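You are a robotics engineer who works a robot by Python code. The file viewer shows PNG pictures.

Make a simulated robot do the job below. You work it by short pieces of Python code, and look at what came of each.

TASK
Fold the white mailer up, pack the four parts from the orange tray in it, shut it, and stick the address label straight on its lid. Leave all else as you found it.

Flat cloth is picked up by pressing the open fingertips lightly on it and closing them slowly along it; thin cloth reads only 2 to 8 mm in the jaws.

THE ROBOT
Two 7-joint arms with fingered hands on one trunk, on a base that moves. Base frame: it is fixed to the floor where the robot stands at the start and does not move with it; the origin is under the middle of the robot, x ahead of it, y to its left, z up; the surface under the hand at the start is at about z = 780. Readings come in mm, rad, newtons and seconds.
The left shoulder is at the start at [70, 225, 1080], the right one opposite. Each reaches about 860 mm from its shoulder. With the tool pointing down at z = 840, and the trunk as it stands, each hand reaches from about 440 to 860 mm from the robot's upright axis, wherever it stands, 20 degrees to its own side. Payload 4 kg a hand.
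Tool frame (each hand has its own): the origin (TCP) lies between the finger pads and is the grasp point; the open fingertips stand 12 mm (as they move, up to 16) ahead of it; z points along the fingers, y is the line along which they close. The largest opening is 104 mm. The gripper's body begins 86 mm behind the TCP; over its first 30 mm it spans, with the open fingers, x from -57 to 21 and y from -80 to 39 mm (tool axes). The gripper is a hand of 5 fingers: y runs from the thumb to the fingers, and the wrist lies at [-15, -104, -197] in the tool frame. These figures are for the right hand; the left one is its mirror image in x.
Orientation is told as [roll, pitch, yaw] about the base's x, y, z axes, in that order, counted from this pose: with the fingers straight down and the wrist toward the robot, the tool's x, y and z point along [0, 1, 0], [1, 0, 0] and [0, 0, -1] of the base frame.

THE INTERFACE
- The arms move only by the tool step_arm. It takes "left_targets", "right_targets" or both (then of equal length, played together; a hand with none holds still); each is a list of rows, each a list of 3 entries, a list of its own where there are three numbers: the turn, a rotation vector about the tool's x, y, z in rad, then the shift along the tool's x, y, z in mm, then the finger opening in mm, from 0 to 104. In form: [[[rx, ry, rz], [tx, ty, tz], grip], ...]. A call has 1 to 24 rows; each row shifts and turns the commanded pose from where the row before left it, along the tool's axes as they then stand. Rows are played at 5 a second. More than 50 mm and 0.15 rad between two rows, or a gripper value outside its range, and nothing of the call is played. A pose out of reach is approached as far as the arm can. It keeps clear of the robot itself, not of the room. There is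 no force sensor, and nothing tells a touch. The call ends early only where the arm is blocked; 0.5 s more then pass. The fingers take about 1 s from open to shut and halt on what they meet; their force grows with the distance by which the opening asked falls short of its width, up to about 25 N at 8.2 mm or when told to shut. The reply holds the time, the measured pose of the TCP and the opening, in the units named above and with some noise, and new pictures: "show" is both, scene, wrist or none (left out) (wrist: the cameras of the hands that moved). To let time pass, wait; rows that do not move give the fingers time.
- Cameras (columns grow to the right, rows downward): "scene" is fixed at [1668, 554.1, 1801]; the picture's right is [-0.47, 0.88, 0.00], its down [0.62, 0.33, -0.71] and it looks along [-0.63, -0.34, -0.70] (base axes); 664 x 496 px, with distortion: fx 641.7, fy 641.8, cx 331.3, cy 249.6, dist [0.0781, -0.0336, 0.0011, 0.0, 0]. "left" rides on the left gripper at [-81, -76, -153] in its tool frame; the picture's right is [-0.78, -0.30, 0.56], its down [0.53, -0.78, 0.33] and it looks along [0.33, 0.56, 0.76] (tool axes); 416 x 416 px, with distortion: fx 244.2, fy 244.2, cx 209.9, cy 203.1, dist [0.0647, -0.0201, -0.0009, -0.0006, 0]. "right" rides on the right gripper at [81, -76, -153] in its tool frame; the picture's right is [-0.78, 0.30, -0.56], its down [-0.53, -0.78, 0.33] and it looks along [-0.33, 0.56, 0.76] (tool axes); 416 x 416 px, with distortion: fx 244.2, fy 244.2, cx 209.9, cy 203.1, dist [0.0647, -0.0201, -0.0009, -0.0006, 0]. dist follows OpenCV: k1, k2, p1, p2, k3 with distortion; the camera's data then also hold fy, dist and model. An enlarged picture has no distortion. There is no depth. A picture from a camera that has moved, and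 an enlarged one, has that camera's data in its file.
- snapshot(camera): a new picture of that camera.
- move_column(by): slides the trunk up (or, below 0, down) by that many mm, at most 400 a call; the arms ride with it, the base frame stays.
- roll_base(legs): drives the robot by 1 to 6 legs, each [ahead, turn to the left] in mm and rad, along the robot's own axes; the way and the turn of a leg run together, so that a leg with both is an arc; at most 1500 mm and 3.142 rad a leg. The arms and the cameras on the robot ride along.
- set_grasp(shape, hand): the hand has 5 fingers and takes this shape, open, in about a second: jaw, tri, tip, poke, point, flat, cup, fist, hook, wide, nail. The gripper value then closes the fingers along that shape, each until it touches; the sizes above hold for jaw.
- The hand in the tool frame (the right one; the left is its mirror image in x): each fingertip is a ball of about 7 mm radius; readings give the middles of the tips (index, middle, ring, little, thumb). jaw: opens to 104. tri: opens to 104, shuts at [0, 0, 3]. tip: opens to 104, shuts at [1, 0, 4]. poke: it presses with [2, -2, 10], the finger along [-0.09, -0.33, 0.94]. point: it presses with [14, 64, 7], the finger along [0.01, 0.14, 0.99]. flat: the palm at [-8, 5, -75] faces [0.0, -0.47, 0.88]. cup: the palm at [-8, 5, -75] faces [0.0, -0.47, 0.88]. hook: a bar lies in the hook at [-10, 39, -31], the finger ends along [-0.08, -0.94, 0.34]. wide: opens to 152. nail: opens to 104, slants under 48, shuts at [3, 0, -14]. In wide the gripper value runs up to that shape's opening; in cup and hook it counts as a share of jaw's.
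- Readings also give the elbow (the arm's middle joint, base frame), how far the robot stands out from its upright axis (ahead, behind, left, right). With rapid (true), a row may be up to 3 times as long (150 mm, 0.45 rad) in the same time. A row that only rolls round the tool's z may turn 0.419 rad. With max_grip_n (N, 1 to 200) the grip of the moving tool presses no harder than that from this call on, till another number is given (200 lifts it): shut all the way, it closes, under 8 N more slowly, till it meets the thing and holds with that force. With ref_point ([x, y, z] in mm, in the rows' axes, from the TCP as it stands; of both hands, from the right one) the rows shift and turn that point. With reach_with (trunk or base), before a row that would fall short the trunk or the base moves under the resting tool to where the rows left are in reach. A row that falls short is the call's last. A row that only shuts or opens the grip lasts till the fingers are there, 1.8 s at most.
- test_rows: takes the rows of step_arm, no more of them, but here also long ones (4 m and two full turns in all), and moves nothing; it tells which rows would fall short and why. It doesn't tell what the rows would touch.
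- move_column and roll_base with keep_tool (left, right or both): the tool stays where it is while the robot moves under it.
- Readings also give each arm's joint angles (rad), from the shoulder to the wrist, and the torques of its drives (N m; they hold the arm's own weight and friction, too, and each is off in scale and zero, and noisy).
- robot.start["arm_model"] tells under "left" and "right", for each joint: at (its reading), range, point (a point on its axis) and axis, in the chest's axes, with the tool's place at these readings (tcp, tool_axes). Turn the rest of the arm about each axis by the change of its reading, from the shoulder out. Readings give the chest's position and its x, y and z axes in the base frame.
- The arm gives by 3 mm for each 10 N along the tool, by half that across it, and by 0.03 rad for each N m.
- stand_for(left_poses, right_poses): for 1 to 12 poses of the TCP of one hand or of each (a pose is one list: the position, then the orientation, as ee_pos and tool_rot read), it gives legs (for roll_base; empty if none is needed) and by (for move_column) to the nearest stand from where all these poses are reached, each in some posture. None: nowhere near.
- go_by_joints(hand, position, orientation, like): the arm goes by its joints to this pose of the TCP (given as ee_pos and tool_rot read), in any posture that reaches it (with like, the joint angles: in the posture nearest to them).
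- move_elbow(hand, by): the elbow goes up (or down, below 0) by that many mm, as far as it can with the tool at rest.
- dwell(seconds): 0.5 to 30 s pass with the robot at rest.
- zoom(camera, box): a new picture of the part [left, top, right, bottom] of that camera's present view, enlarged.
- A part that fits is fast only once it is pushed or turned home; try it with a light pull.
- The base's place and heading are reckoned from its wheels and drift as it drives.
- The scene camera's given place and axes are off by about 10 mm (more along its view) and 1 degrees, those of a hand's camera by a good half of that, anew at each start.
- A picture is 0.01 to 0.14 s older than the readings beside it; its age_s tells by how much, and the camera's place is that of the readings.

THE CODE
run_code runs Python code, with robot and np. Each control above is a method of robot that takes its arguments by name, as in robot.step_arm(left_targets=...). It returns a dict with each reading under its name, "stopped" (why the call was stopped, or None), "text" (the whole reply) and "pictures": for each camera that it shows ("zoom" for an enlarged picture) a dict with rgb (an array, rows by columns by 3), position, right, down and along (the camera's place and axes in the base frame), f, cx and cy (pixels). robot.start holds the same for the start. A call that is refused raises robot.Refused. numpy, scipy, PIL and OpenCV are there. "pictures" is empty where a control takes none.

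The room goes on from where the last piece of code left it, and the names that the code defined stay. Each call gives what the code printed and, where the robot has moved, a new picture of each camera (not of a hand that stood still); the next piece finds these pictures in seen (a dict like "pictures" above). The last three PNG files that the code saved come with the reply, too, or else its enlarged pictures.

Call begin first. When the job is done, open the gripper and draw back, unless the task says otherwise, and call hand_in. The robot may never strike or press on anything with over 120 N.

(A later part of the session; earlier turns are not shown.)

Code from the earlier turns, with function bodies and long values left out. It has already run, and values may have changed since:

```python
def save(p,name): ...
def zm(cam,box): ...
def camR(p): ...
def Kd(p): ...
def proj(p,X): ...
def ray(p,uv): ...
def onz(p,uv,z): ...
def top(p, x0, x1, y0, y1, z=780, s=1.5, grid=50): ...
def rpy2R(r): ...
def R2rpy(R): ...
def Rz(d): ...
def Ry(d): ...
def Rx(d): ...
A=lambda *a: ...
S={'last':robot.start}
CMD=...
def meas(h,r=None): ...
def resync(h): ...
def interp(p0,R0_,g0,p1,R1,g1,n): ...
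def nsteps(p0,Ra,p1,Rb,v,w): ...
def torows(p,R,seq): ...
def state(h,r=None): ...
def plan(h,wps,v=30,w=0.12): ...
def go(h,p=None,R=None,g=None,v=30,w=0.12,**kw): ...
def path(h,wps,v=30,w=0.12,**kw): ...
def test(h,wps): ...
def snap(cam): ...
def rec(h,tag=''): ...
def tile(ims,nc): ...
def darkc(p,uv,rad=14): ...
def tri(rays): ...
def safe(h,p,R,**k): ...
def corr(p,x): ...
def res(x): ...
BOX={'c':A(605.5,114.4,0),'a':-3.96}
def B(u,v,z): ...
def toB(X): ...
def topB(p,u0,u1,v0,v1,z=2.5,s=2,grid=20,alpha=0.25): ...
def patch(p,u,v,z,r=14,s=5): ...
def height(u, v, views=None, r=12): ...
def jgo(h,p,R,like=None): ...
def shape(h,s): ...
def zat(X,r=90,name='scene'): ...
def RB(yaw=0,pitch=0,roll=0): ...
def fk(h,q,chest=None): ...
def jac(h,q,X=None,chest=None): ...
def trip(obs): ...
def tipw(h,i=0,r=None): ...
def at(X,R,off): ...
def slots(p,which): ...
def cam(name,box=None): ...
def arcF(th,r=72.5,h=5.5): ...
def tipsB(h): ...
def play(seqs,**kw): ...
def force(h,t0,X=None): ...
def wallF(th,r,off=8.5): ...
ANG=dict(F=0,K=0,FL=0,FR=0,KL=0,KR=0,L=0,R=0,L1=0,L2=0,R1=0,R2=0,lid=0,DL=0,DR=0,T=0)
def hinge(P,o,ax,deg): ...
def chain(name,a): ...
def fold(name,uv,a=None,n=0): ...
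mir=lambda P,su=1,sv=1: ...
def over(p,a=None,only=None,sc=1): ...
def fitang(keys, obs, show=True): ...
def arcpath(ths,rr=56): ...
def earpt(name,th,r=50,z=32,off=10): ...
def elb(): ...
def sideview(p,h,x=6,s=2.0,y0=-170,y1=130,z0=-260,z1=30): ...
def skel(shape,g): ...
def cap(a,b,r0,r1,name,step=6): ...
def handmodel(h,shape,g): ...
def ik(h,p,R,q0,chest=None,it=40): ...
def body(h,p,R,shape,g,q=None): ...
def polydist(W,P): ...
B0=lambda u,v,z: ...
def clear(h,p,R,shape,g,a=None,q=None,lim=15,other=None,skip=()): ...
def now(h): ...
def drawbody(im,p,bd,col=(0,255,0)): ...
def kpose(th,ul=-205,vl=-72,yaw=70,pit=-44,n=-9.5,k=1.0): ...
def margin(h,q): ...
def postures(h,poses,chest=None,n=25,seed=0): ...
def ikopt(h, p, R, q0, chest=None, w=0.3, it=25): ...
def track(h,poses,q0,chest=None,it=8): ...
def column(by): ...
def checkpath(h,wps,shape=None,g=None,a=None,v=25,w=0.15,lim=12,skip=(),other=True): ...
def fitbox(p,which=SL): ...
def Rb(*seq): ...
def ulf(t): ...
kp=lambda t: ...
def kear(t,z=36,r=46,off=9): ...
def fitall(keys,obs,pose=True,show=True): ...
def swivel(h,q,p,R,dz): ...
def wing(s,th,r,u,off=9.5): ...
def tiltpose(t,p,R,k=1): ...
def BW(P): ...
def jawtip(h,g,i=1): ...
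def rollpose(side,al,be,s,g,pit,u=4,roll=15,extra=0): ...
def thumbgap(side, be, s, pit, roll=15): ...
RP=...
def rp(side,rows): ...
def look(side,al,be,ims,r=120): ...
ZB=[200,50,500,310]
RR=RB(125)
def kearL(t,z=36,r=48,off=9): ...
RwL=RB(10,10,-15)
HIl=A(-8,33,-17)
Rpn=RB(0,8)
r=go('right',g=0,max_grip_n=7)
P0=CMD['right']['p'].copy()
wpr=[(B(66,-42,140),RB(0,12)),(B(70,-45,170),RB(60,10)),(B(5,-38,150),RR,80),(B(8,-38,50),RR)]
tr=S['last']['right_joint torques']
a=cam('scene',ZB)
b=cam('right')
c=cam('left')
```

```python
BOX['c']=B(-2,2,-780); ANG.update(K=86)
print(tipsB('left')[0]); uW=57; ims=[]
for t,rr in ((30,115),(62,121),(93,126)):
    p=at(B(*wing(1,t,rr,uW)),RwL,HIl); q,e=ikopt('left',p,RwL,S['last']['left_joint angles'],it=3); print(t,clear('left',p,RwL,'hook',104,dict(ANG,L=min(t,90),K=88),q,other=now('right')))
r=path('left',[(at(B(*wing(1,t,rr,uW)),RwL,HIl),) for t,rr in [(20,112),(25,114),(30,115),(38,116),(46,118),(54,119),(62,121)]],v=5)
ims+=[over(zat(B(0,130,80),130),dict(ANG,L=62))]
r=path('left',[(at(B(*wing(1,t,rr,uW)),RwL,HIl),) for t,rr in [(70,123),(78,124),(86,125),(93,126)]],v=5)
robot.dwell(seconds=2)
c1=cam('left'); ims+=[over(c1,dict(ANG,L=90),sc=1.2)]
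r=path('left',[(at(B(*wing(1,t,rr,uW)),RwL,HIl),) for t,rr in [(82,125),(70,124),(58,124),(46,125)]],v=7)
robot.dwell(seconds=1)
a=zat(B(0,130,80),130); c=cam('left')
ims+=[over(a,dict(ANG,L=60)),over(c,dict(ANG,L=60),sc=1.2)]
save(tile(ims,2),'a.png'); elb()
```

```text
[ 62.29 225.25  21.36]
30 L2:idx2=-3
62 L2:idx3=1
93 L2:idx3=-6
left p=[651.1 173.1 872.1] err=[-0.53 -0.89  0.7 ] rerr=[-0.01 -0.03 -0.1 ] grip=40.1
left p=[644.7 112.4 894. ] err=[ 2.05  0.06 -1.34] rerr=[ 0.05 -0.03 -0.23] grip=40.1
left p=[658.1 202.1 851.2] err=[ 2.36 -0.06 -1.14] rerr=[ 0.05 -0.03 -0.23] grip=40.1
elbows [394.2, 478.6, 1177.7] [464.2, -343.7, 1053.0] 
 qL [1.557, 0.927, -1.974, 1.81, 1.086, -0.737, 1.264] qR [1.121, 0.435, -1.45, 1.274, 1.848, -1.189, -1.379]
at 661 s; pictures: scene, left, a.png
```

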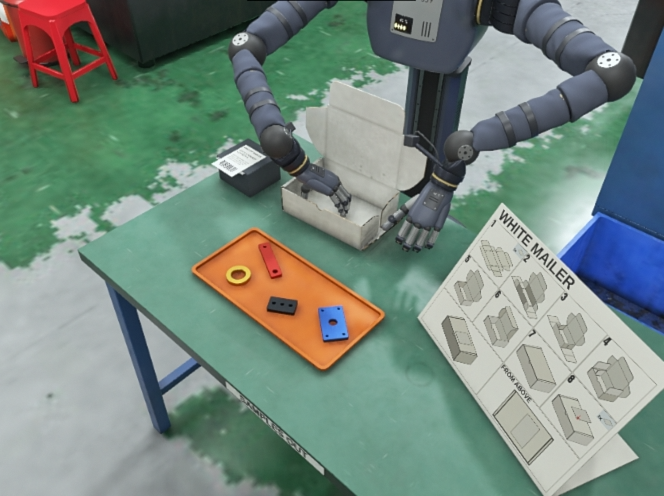

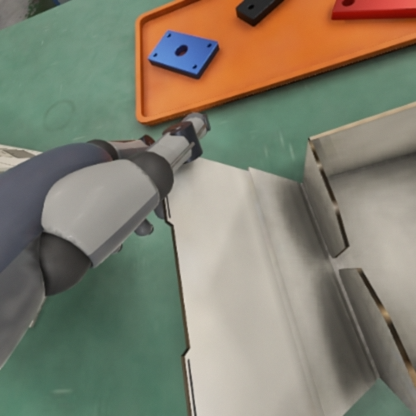

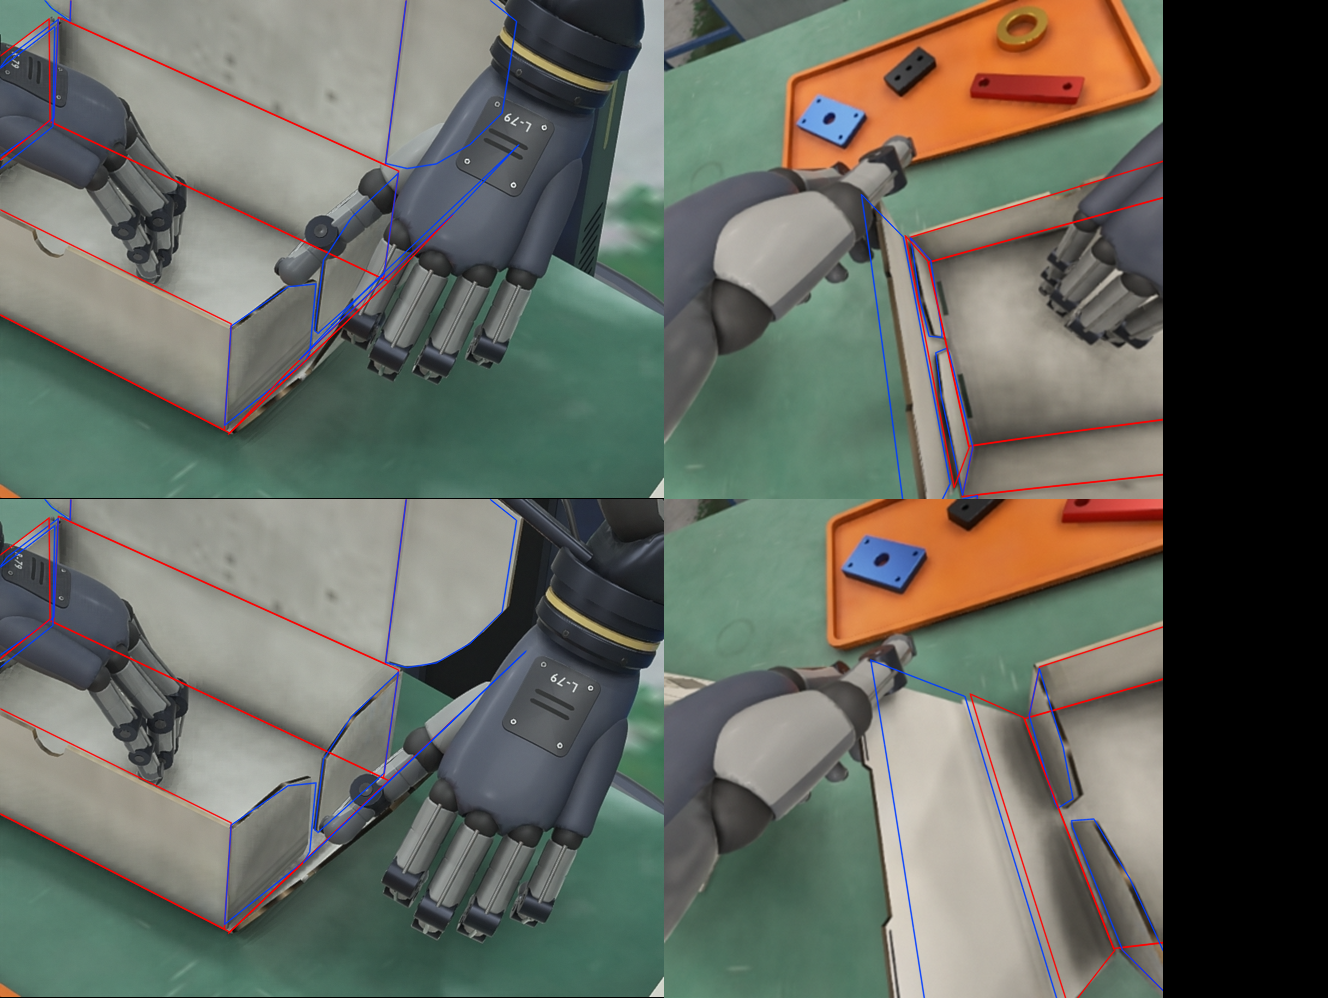

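```python
ANG.update(L=58,FL=90,KL=90)
p=at(B(*wing(1,51,126,uW)),RwL,HIl)
wps=[(p,),(p+Rz(BOX['a'])@A(35,0,4),),(p+Rz(BOX['a'])@A(50,20,40),),(p+Rz(BOX['a'])@A(40,35,105),)]
checkpath('left',wps,v=15); path('left',wps,v=12)
shape('left','jaw')
jgo('left',CMD['left']['p']+A(0,0,3),CMD['left']['R'],like=S['last']['left_joint angles'])
RPL=list(RP); RPL[0]=(50,0,62,90,-12)
p1,R1,_=rollpose('L',*RPL[0])
wps=[(p1+Rz(BOX['a'])@A(20,25,85),RB(-40,-5,-15),90),(p1+Rz(BOX['a'])@A(0,20,70),R1),(p1+Rz(BOX['a'])@A(0,14,15),R1),(p1,R1)]
checkpath('left',wps)
q=ikopt('left',p1,R1,S['last']['left_joint angles'])[0]
for row in RPL:
    p,R,a=rollpose('L',*row); q,e=ikopt('left',p,R,q,it=3)
    print(row[:2],round(margin('left',q),2),fk('left',q)[2][3].round(),clear('left',p,R,'jaw',row[3],dict(a,K=90),q,lim=8,other=now('right')))
save(over(cam('left'),sc=1.5),'a.png')
```

```text
1/12 [ 21. 203.  81.] L2:th2=3
  2/12 [ 33. 203.  82.] L2:th2=7
  end q [ 1.57  0.96 -1.63  1.71  1.36 -1.02  0.95] elbow [ 386.71  483.9  1185.98]
   every row is in reach
left p=[698.5 225.3 964. ] err=[-0.86  1.19 -1.96] rerr=[ 0.05 -0.03 -0.23] grip=40.1
jaw 95.2 [[-5.2, 56.7, 2.7], [11.4, 57.8, 3.1], [28.3, 58.3, -0.1], [43.8, 55.0, -18.0], [-7.3, -55.2, 3.6]]
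left p=[700.3 225.4 968.3] err=[ 0.94  1.29 -0.66] rerr=[ 0.05 -0.14 -0.23] grip=103.1 [393.2, 480.9, 1213.5] [1.766, 0.941, -1.864, 1.71, 1.45, -0.934, 0.965]
  11/17 [  1. 291. 176.] card:ring=19 cardback:ring=19 cardside:ring=19
  12/17 [ -2. 291. 173.] card:ring=10 cardback:ring=10 cardside:ring=10
  13/17 [ -6. 290. 171.] card:ring=5 cardback:ring=5 cardside:ring=5
  14/17 [ -6. 288. 152.] card:ring=-1 cardback:ring=-1 cardside:ring=-1
  15/17 [ -6. 286. 134.] card:wrist=-17 cardback:wrist=-17 cardside:wrist=-16
  16/17 [ -6. 284. 116.] card:wrist=-29 cardback:wrist=-29 cardside:wrist=-28
  17/17 [ -6. 270. 101.] L2:mid2=6 card:wrist=-28 cardback:wrist=-32 cardside:wrist=-32
  end q [ 1.21  0.76 -1.34  0.98  2.23 -1.63 -1.49] elbow [ 419.93  438.36 1094.52]
   every row is in reach
(50, 0) 0.43 [ 338.  517. 1162.] L2:mid3=-8 card:wrist=-28 cardback:wrist=-32 cardside:wrist=-32
(60, 0) 0.42 [ 347.  511. 1159.] L2:mid3=-7 card:wrist=-19 cardback:wrist=-19 cardside:wrist=-19
(70, 0) 0.41 [ 357.  505. 1155.] L2:mid3=-6 card:wrist=-11 cardback:wrist=-9 cardside:wrist=-11
(80, 0) 0.4 [ 368.  497. 1152.] L2:mid3=-2 card:wrist=-3 cardback:wrist=2 cardside:wrist=-3
(90, 4) 0.41 [ 381.  487. 1147.] L2:ring3=-1
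(90, 20) 0.42 [ 387.  482. 1144.] L2:ring3=-2
(90, 40) 0.44 [ 393.  477. 1140.] L2:ring3=-2
(90, 60) 0.66 [ 442.  415. 1105.] L2:ring3=-2
(90, 80) 0.69 [ 449.  405. 1105.] L2:ring3=-1
(90, 100) 0.71 [ 455.  393. 1100.] L2:ring3=-1
(90, 115) 0.73 [ 456.  387. 1090.] L2:ring3=-1 OTHER mid3/ring1=27
(90, 130) 0.73 [ 455.  383. 1082.] FL:th3=7 KL:th3=3 L:th3=-0 L2:mid3=-0 OTHER mid2/lit1=25
(90, 145) 0.73 [ 453.  382. 1075.] FL:th3=7 KL:th3=4 L:th3=0 L2:mid3=0 OTHER mid1/lit1=25
(90, 160) 0.72 [ 451.  382. 1069.] FL:th3=7 KL:th3=4 L:th3=0 L2:mid3=-0
(90, 170) 0.72 [ 449.  382. 1065.] FL:th3=7 KL:th3=4 L:th3=0 L2:mid3=-0
(90, 180) 0.71 [ 448.  383. 1062.] FL:mid3=4 KL:th3=3 L:th3=-0 L2:idx3=-0
at 666 s; pictures: scene, left, a.png
```

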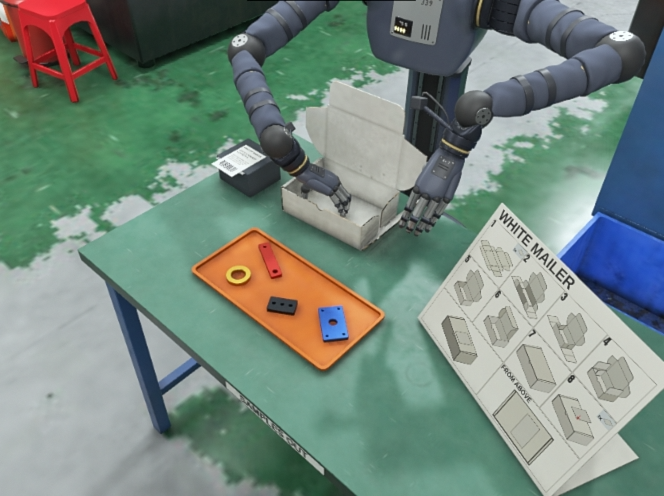

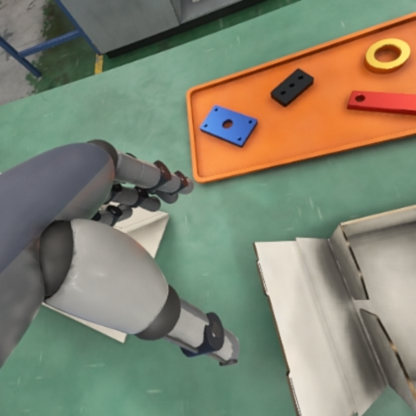

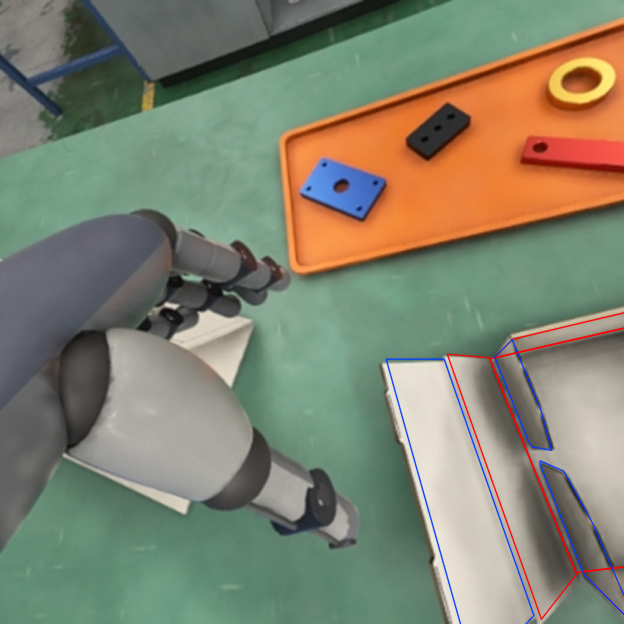

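```python
def rollpose(side,al,be,s,g,pit,u=4,roll=15,yaw=90,extra=0):
    h='right' if side=='R' else 'left'; sg=-1 if side=='R' else 1
    a=dict(ANG); a.update({side:al,side+'1':be/2,side+'2':be/2})
    X=BW(fold(side+'2',[(u,sg*(199.7+s))],a,-(8.5-extra)))[0]
    R=RB(-sg*yaw,pit,-sg*roll); return at(X,R,jawtip(h,g)),R,a
RPL=[(49,0,62,90,-10,-15,0,72),(60,0,62,90,-12,-15,0,72),(70,0,60,96,-14,-15,0,74),(80,0,57,104,-14,-12,2,78),(90,4,54,104,-14,-8,6,84),(90,20,52,104,-12,-4,11,88),(90,40,50,104,-10,0,15,90)]+RP[7:]
q=ikopt('left',*rollpose('L',*RPL[0])[:2],S['last']['left_joint angles'])[0]
for row in RPL[:9]:
    p,R,a=rollpose('L',*row); q,e=ikopt('left',p,R,q,it=3)
    print(row[:2],round(margin('left',q),2),fk('left',q)[2][3].round(),clear('left',p,R,'jaw',row[3],dict(a,K=88),q,lim=35,skip=('L','F','K','FL','KL')))
p1,R1,_=rollpose('L',*RPL[0])
wps=[(p1+Rz(BOX['a'])@A(10,10,85),RB(-30,-5,-5),90),(p1+Rz(BOX['a'])@A(0,20,70),R1),(p1+Rz(BOX['a'])@A(0,14,15),R1),(p1,R1)]
checkpath('left',wps,lim=20)
```

```text
(49, 0) 0.7 [ 314.  523. 1118.] L2:idx3=-8
(60, 0) 0.7 [ 314.  522. 1118.] L2:mid3=-7
(70, 0) 0.69 [ 320.  519. 1112.] L2:mid3=-6
(80, 0) 0.69 [ 341.  505. 1105.] L2:mid3=-4
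(90, 4) 0.68 [ 377.  478. 1094.] L2:mid3=-1
(90, 20) 0.66 [ 408.  449. 1091.] L2:ring3=-0
(90, 40) 0.58 [ 430.  423. 1088.] L2:ring3=-2
(90, 60) 0.6 [ 437.  412. 1084.] L2:ring3=-2
(90, 80) 0.63 [ 445.  402. 1085.] L2:ring3=-1
  15/15 [-42. 265.  98.] L2:mid2=7
  end q [ 1.21  1.18 -1.48  1.64  2.22 -0.94 -1.29] elbow [ 316.86  523.29 1130.07]
   every row is in reach
at 666 s; pictures: scene
```

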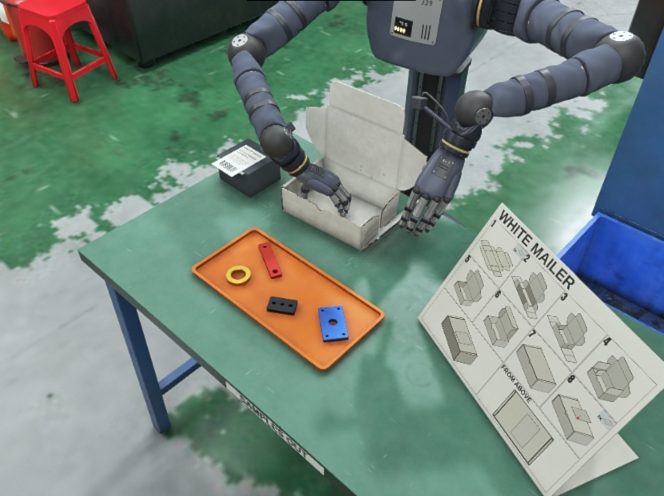

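```python
path('left',wps,v=18); elb()
tl=S['last']['left_joint torques']; ims=[]
r=path('left',rp('L',RPL[1:6]),v=6,w=0.05); print(force('left',tl,tipw('left',1))); look('L',90,20,ims)
r=path('left',rp('L',RPL[6:9]+[(90,90,52,92,-1)]),v=4,w=0.05); print(force('left',tl,tipw('left',1))); look('L',90,90,ims,r=90)
save(tile(ims,2),'a.png'); elb()
```

```text
left p=[603.  265.9 877.1] err=[ 1.44  0.34 -1.05] rerr=[0.09 0.01 0.08] grip=90.2
elbows [325.5, 520.8, 1151.8] [462.7, -346.3, 1055.4] 
 qL [1.354, 1.173, -1.695, 1.632, 2.311, -0.887, -1.353] qR [1.122, 0.435, -1.45, 1.274, 1.848, -1.189, -1.377]
left p=[613.2 165.7 908.7] err=[0.64 0.92 1.71] rerr=[ 0.01 -0.11  0.11] grip=102.7
[ 0.2  -0.13 -1.97]
left p=[615.6 112.5 874.2] err=[0.08 0.2  0.32] rerr=[-0.26 -0.01  0.03] grip=90.7
[-0.57 -1.17 -1.16]
elbows [466.4, 393.6, 1151.4] [463.7, -345.0, 1049.3] 
 qL [1.487, 0.597, -1.82, 1.328, 2.327, -1.164, -1.162] qR [1.131, 0.44, -1.447, 1.288, 1.852, -1.196, -1.367]
at 679 s; pictures: scene, left, a.png
```

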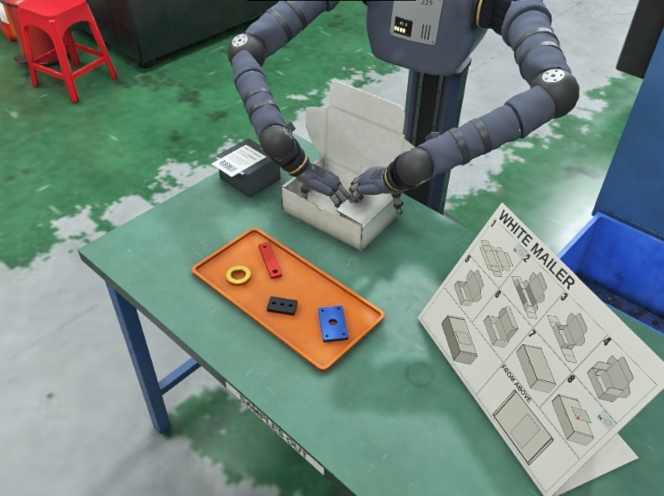

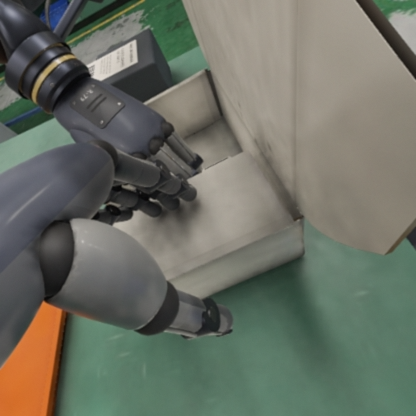

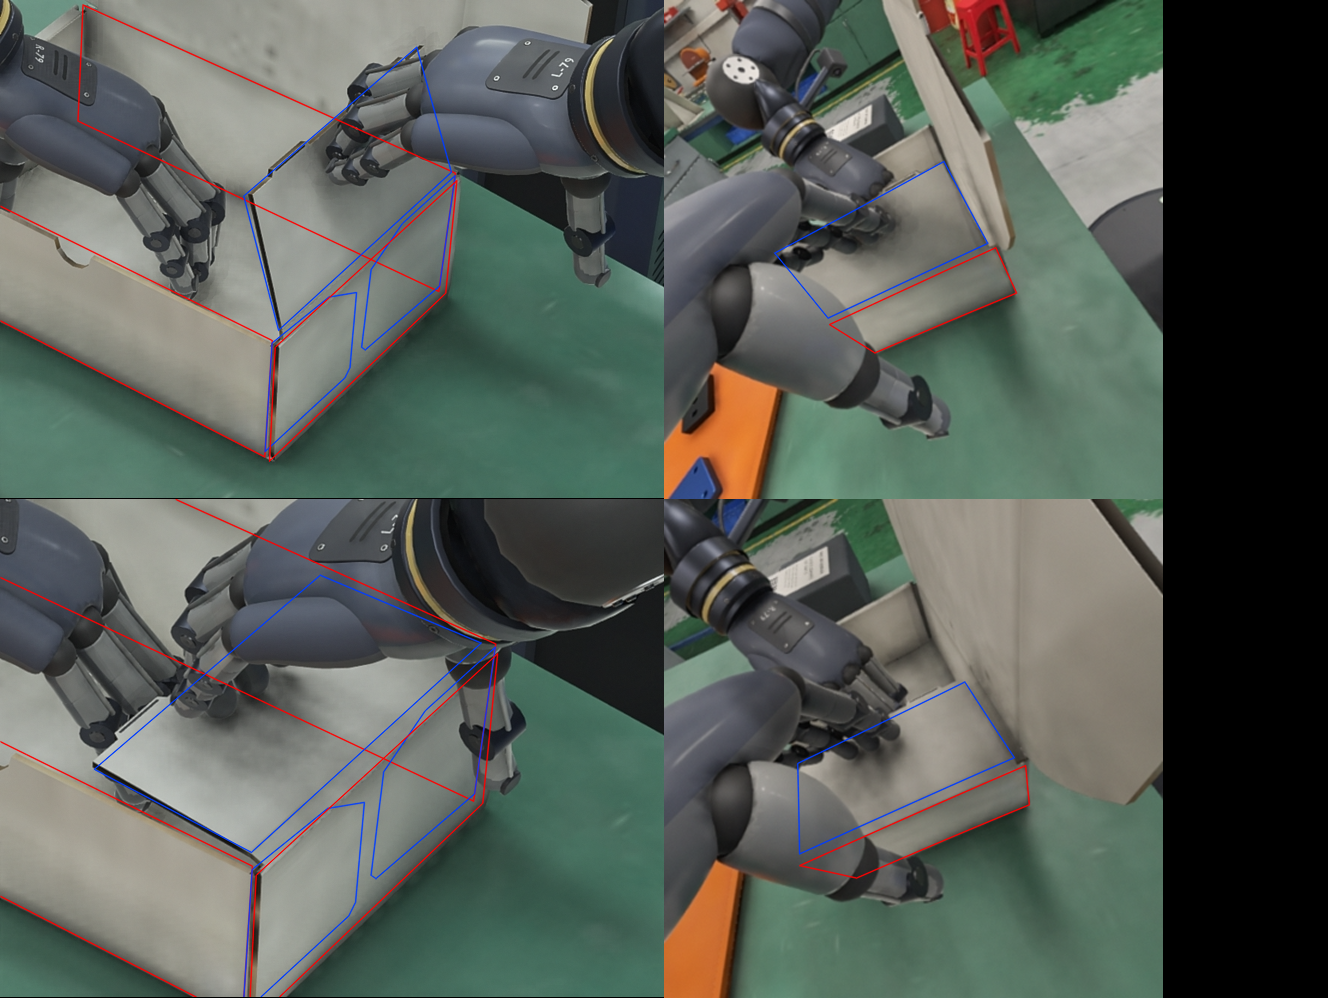

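```python
rows=[(90,100,53,80,0),(90,115,54,64,0)]+[(90,be,56,thumbgap('L',be,56,0)+2,0) for be in (130,145,160)]
print(rows); ims=[]
for seg in (rows[:2],rows[2:4],rows[4:]):
    r=path('left',rp('L',seg),v=4,w=0.05); print(seg[-1],force('left',tl,tipw('left',1)),tipsB('left')[[0,1,2,4]].ravel())
    be=seg[-1][1]; a=dict(ANG,L=90,L1=be/2,L2=be/2)
    ims+=[over(zat(B(0,100,45),85),a,['L','L2']),over(cam('right',[200,60,380,240]),a,['L2'],sc=1.2)]
    if r['stopped']: break
save(tile(ims,2),'a.png')
```

```text
[(90, 100, 53, 80, 0), (90, 115, 54, 64, 0), (90, 130, 56, np.float64(51.0), 0), (90, 145, 56, np.float64(42.0), 0), (90, 160, 56, np.float64(31.0), 0)]
left p=[613.6  97.2 851. ] err=[0.34 0.36 1.04] rerr=[-0.3  -0.06  0.26] grip=63.5
(90, 115, 54, 64, 0) [-0.6  -1.44 -1.12] [-11.09  62.67  69.05   3.89  60.71  64.66  20.87  60.39  64.28  -6.44 139.48  67.23]
left p=[612.9  99.8 821.6] err=[-0.64  1.07 -0.78] rerr=[-0.13 -0.09  0.14] grip=37.9
(90, 145, 56, np.float64(42.0), 0) [-0.54 -0.81 -0.32] [-12.99  77.75  39.49   3.59  74.79  35.3   19.85  73.93  35.73  -6.8  128.07  38.23]
left p=[613.3 104.4 811.9] err=[-1.16 -0.64 -0.85] rerr=[-0.27  0.11  0.26] grip=29.4
(90, 160, 56, np.float64(31.0), 0) [-0.45 -1.67 -0.94] [-13.65  86.44  29.46   2.45  83.39  25.77  19.27  82.67  26.32  -7.18 125.97  29.75]
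at 686 s; pictures: scene, left, a.png
```

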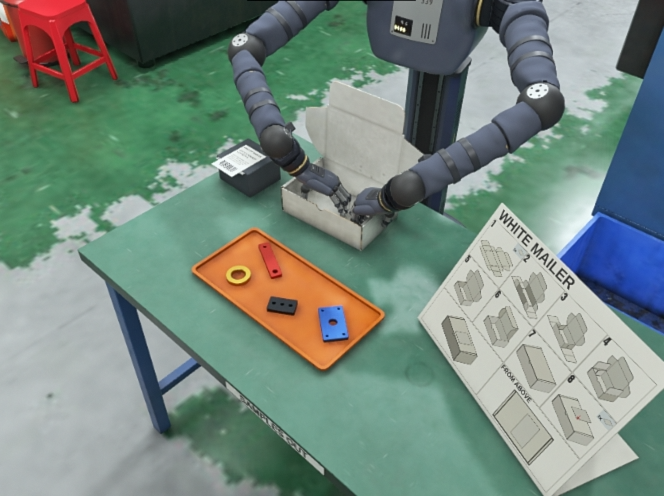

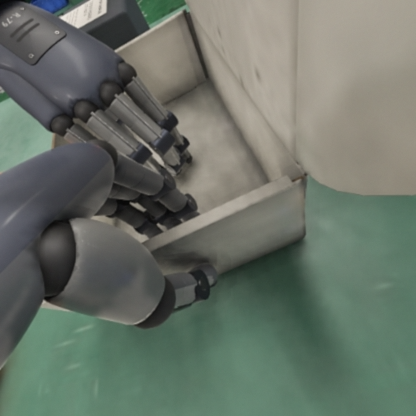

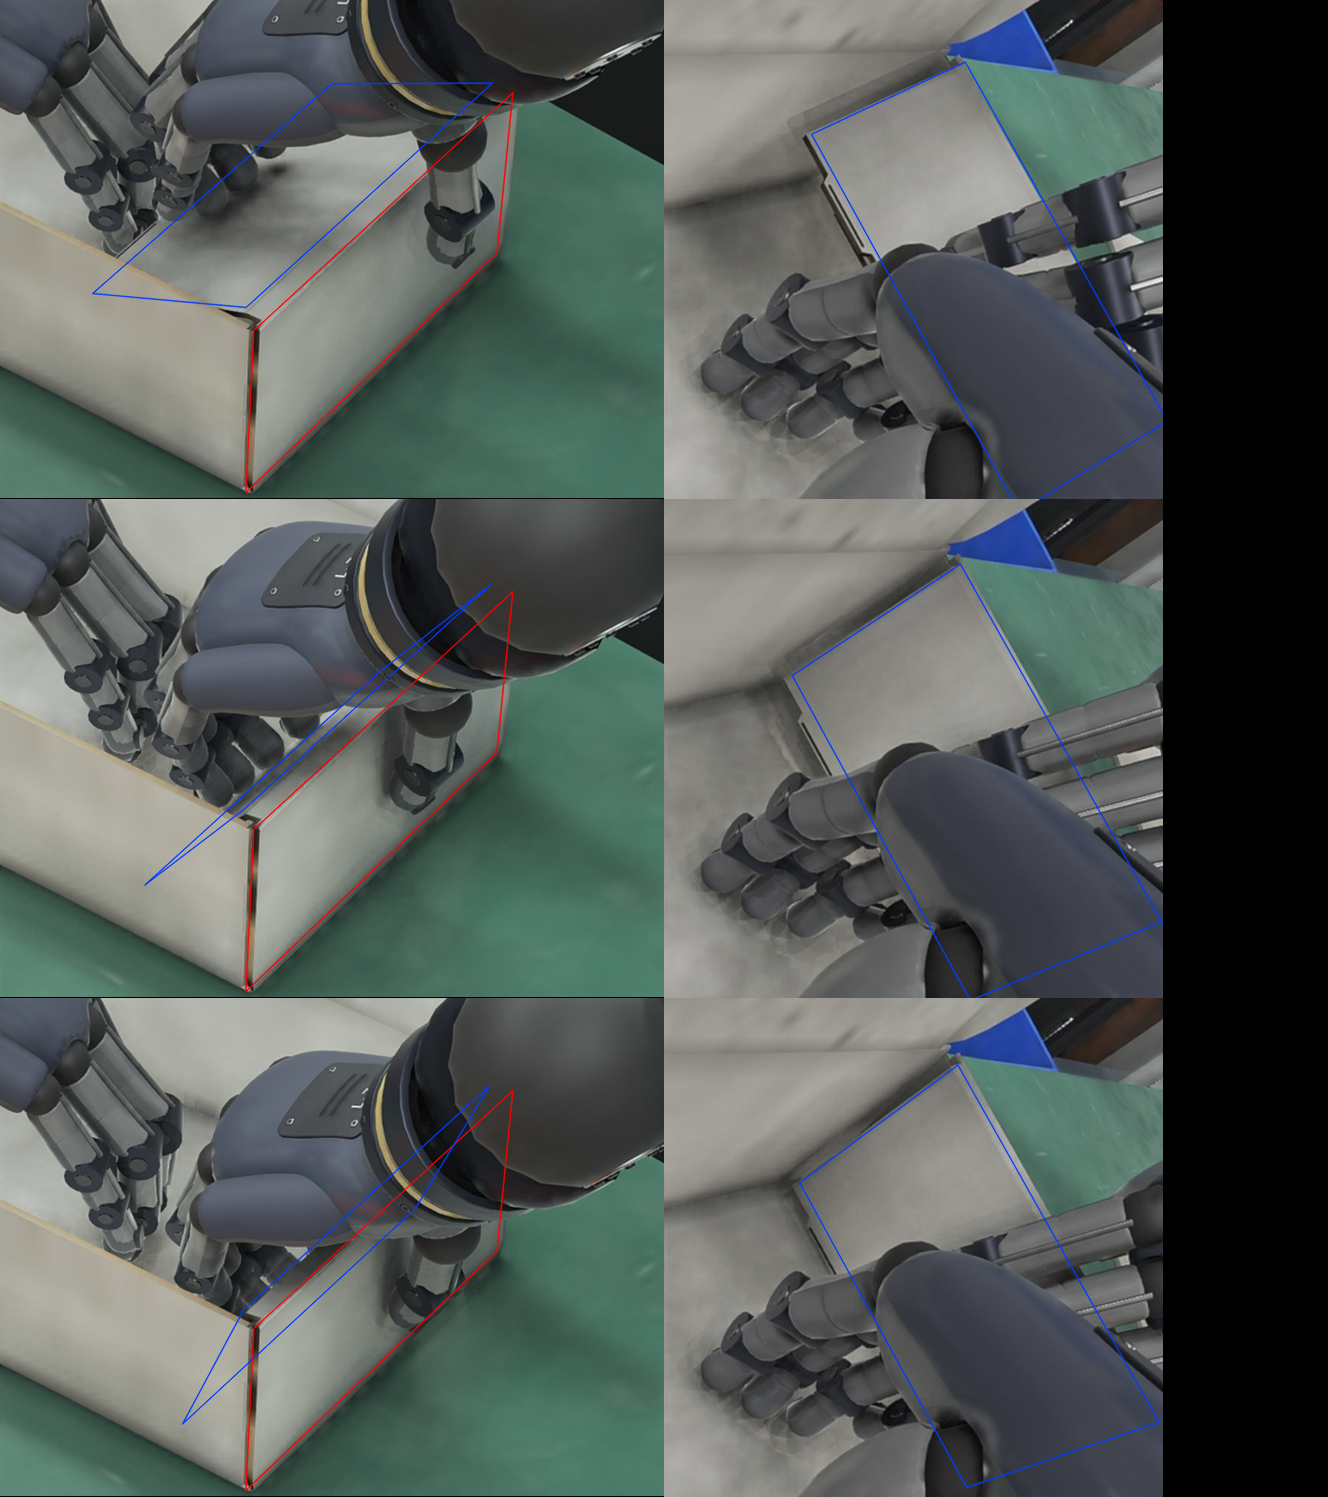

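```python
print(toB(CMD['left']['p'])); ims=[]
for v_,z_,g in ((111,30.5,20),(114,30,8),(117,30.5,0),(120,31,0),(122.5,31,0),(124.5,30.5,0)):
    r=go('left',B(-6,v_,z_),g=g,v=1.5,quiet=True); r=robot.dwell(seconds=0.7); S['last']=r
    print(v_,r['left_grip_width'],force('left',tl,tipw('left',1)),tipsB('left')[[0,1,2,4]].ravel())
    ims+=[cam('right',[240,110,310,180])]
    if r['left_grip_width']<10.8: break
save(tile(ims,3),'a.png')
```

```text
[ -5.59 108.18  32.75]
111 23.4 [-1.55 -2.91  0.62] [-11.86  91.35  29.22   4.84  88.58  25.92  21.68  88.93  24.21  -5.21 126.03  28.37]
114 17.7 [ 0.27 -2.43  0.44] [-13.21  97.57  28.54   3.7   96.64  25.64  19.65  96.44  26.09  -7.12 126.27  29.46]
117 10.5 [-0.76  0.68 -2.38] [-12.17 107.22  28.49   3.19 105.43  24.37  21.76 104.76  23.75  -6.77 124.03  29.36]
at 692 s; pictures: scene, left, a.png
```

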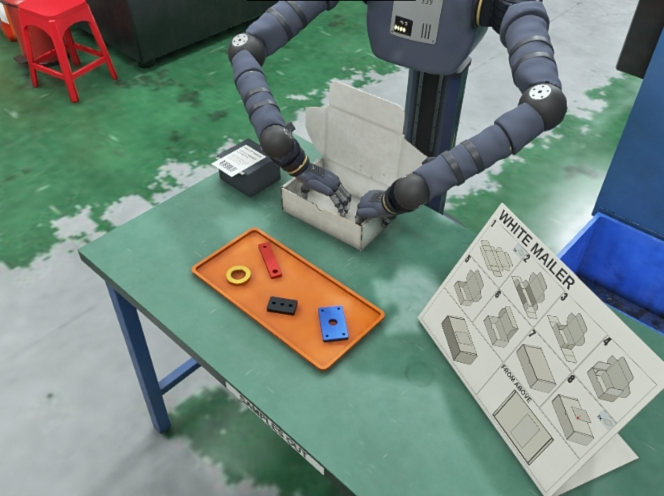

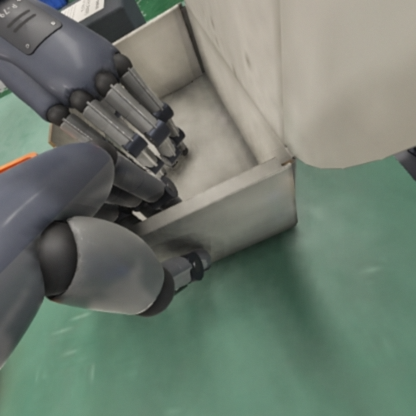

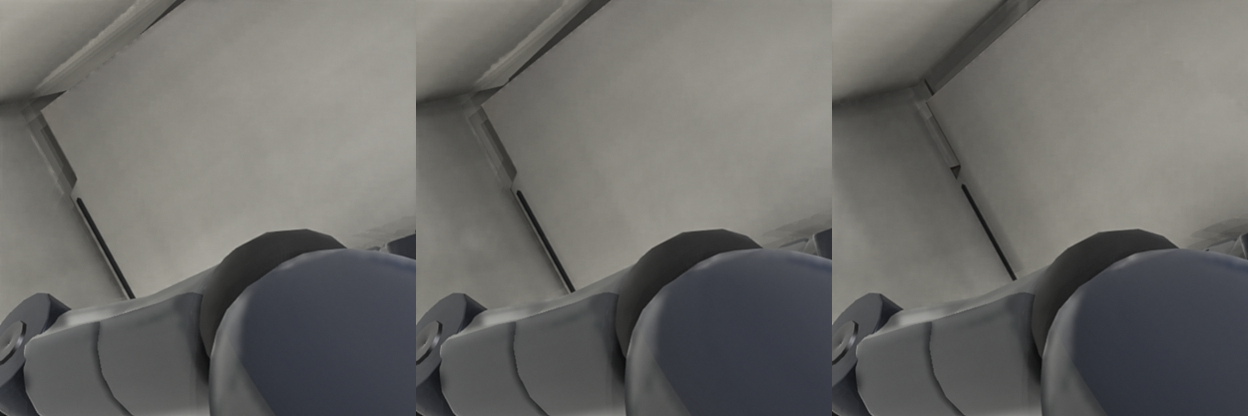

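```python
import inspect
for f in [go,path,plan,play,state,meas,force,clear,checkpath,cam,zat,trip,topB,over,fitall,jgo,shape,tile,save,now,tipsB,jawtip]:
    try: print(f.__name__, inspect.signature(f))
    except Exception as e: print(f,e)
print(BOX,ANG)
state()
print({k:(toB(v[0]) if isinstance(v,(list,tuple)) else v) for k,v in CMD.items()} if isinstance(CMD,dict) else CMD)
```

```text
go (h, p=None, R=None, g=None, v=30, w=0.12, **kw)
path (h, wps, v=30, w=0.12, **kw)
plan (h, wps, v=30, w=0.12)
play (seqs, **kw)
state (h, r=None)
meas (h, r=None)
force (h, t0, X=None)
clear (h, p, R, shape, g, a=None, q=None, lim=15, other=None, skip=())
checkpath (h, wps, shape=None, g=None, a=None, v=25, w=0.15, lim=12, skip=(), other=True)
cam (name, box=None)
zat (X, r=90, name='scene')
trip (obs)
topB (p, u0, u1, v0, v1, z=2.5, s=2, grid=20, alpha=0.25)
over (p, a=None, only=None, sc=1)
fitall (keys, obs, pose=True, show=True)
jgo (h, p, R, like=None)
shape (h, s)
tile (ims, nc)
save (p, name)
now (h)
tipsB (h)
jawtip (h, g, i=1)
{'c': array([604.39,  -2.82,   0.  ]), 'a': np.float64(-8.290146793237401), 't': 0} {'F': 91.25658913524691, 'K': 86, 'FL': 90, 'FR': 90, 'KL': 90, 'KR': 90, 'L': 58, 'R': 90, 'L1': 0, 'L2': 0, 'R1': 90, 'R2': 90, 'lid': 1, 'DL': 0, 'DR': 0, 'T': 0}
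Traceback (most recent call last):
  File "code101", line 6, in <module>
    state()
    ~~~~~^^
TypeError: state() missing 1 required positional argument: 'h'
at 692 s; pictures: none, as the robot has not moved
```

```python
print(CMD)
state('left');state('right')
```

```text
{'left': {'p': array([615.32, 113.82, 810.5 ]), 'R': array([[ 0.96, -0.14, -0.26],
       [-0.14, -0.99,  0.04],
       [-0.26,  0.  , -0.97]]), 'g': np.float64(0.0)}, 'right': {'p': array([614.46, -44.71, 785.  ]), 'R': array([[-0.89, -0.45,  0.  ],
       [-0.45,  0.89,  0.  ],
       [ 0.  ,  0.  , -1.  ]]), 'g': 80.0}}
at 692 s; pictures: none, as the robot has not moved
```

```python
t0=np.array(S['last']['left_joint torques'])
print(state('left'),toB(meas('left')[0]))
for z in (27.5,24.5):
    go('left',B(-6,117,z),v=3); robot.dwell(seconds=0.5); print(z,toB(meas('left')[0]),force('left',t0),S['last']['left_grip_width'])
p=cam('right',[240,110,310,180]); save(p,'a.png')
go('left',B(-6,117,29.5),v=5); print(state('left'))
```

```text
left p=[615.1 114.6 810.2] err=[-0.22  0.78 -0.3 ] rerr=[-0.17  0.04  0.09] grip=10.5 [ -6.33 117.74  30.2 ]
left p=[614.8 114.1 810.3] err=[-0.52  0.28  2.8 ] rerr=[-0.11  0.03 -0.14] grip=10.0
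27.5 [ -6.56 117.2   30.3 ] [-1.81  1.24  3.82] 10.0
left p=[615.8 114.2 810. ] err=[0.48 0.38 5.5 ] rerr=[-0.24 -0.07 -0.2 ] grip=9.5
24.5 [ -5.58 117.44  30.  ] [-2.24  2.82  9.06] 9.5
left p=[613.6 113.7 810.3] err=[-1.72 -0.12  0.8 ] rerr=[-0.11  0.03 -0.2 ] grip=9.1
left p=[613.6 113.7 810.3] err=[-1.72 -0.12  0.8 ] rerr=[-0.11  0.03 -0.2 ] grip=9.1
at 695 s; pictures: scene, a.png
```

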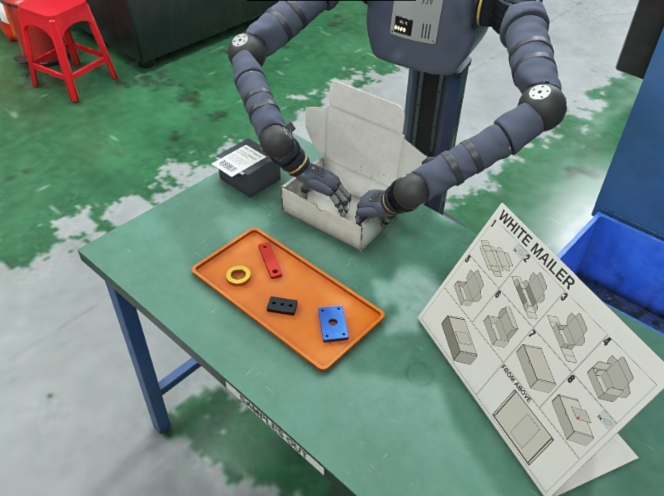

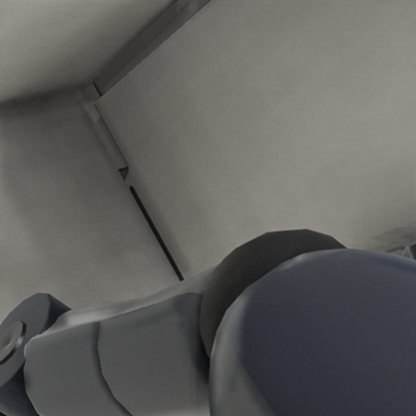

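```python
go('left',g=22); robot.dwell(seconds=0.6)
go('left',g=40); robot.dwell(seconds=1.0)
p=cam('right',[240,110,310,180]); save(p,'a.png')
p=cam('right'); save(p,'b.png')
print(state('left'))
```

```text
left p=[615.6 114.4 809.2] err=[ 0.28  0.58 -0.3 ] rerr=[-0.23 -0.01  0.09] grip=21.9
left p=[615.6 114.6 809.2] err=[ 0.28  0.78 -0.3 ] rerr=[-0.23 -0.01  0.09] grip=38.7
left p=[615.6 114.6 809.2] err=[ 0.28  0.78 -0.3 ] rerr=[-0.23 -0.01  0.09] grip=38.7
at 698 s; pictures: scene, left, a.png, b.png
```

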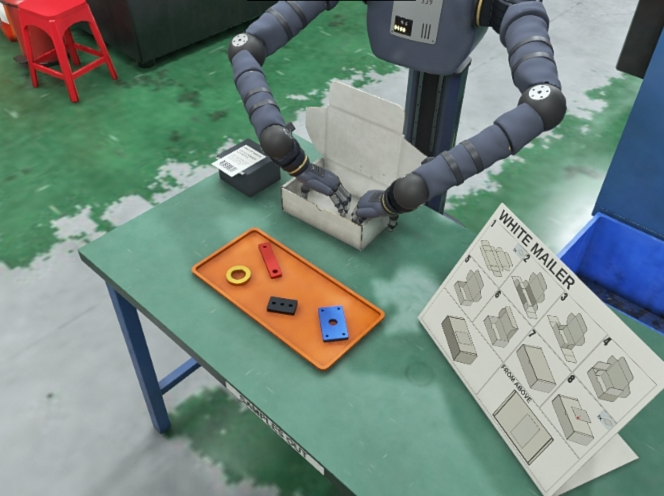

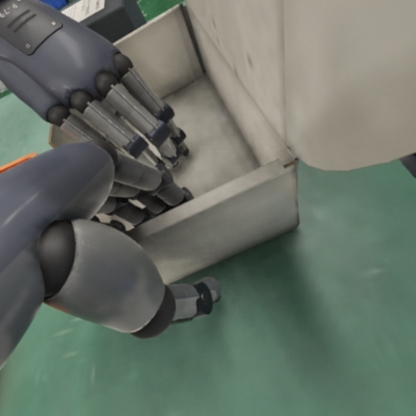

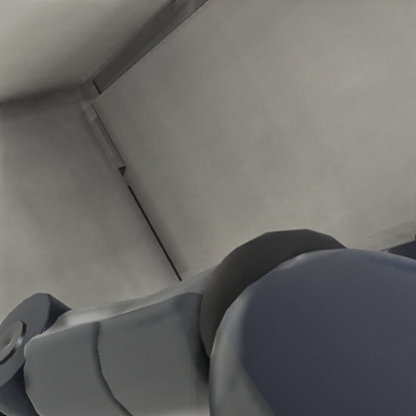

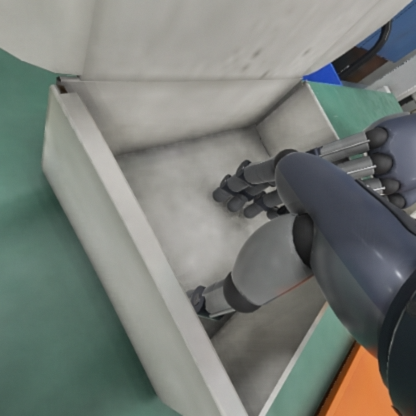

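```python
ANG.update(L=90,L1=90,L2=90)
go('left',B(-6,119,110),v=20)
go('right',B(14,-38,20),v=6)
go('right',B(20,-38,110),v=20)
print(state('left'),state('right'))
p=zat(B(0,0,60),170); save(p,'a.png')
```

```text
left p=[615.4 114.8 887.9] err=[-0.21 -1.   -2.1 ] rerr=[-0.25 -0.13  0.14] grip=39.2
right p=[612.1 -43.  800.6] err=[-0.67 -0.56  0.6 ] rerr=[-0.18  0.1   0.23] grip=81.7
right p=[619.9 -43.1 890.9] err=[1.2  0.21 0.9 ] rerr=[-0.23  0.08  0.23] grip=81.7
left p=[617.6 115.8 887.4] err=[ 1.99 -0.   -2.6 ] rerr=[-0.21  0.16  0.08] grip=39.2 right p=[619.9 -43.1 890.9] err=[1.2  0.21 0.9 ] rerr=[-0.23  0.08  0.23] grip=81.7
at 702 s; pictures: scene, right, left, a.png
```

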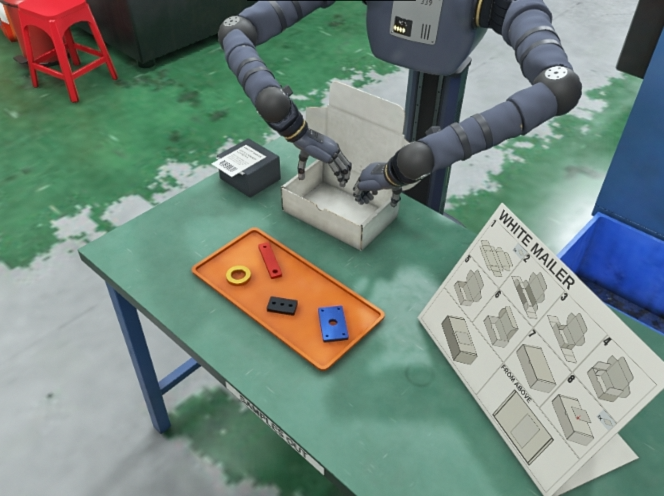

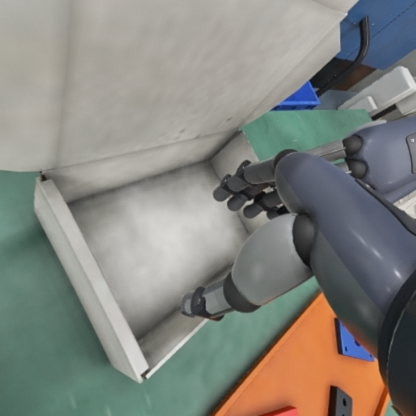

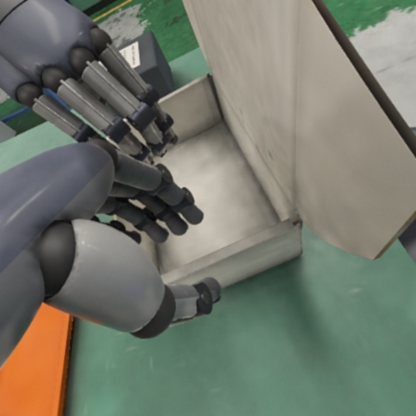

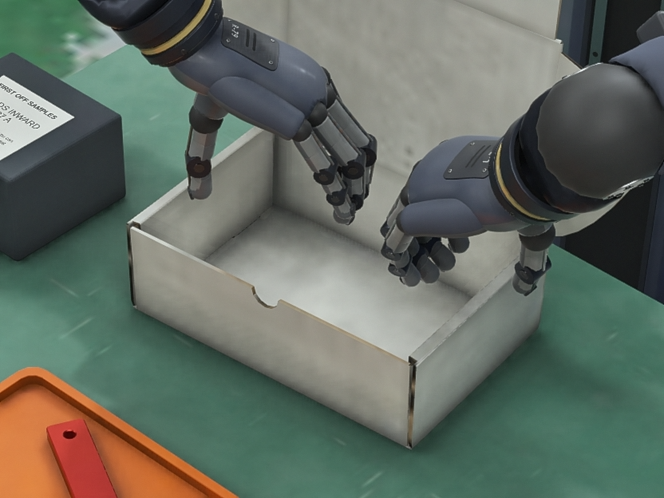

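```python
PZ={}
for n,X in dict(blue=(920,147,790),black=(925,30,790),yellow=(900,-100,790),red=(830,-70,790)).items():
    PZ[n]=zat(A(*X),70)
from PIL import Image
Image.fromarray(np.vstack([np.hstack([PZ['blue']['rgb'],PZ['black']['rgb']]),np.hstack([PZ['yellow']['rgb'],PZ['red']['rgb']])])).save('a.png')
print(PZ['blue']['rgb'].shape)
```

```text
(498, 664, 3)
at 702 s; pictures: a.png
```

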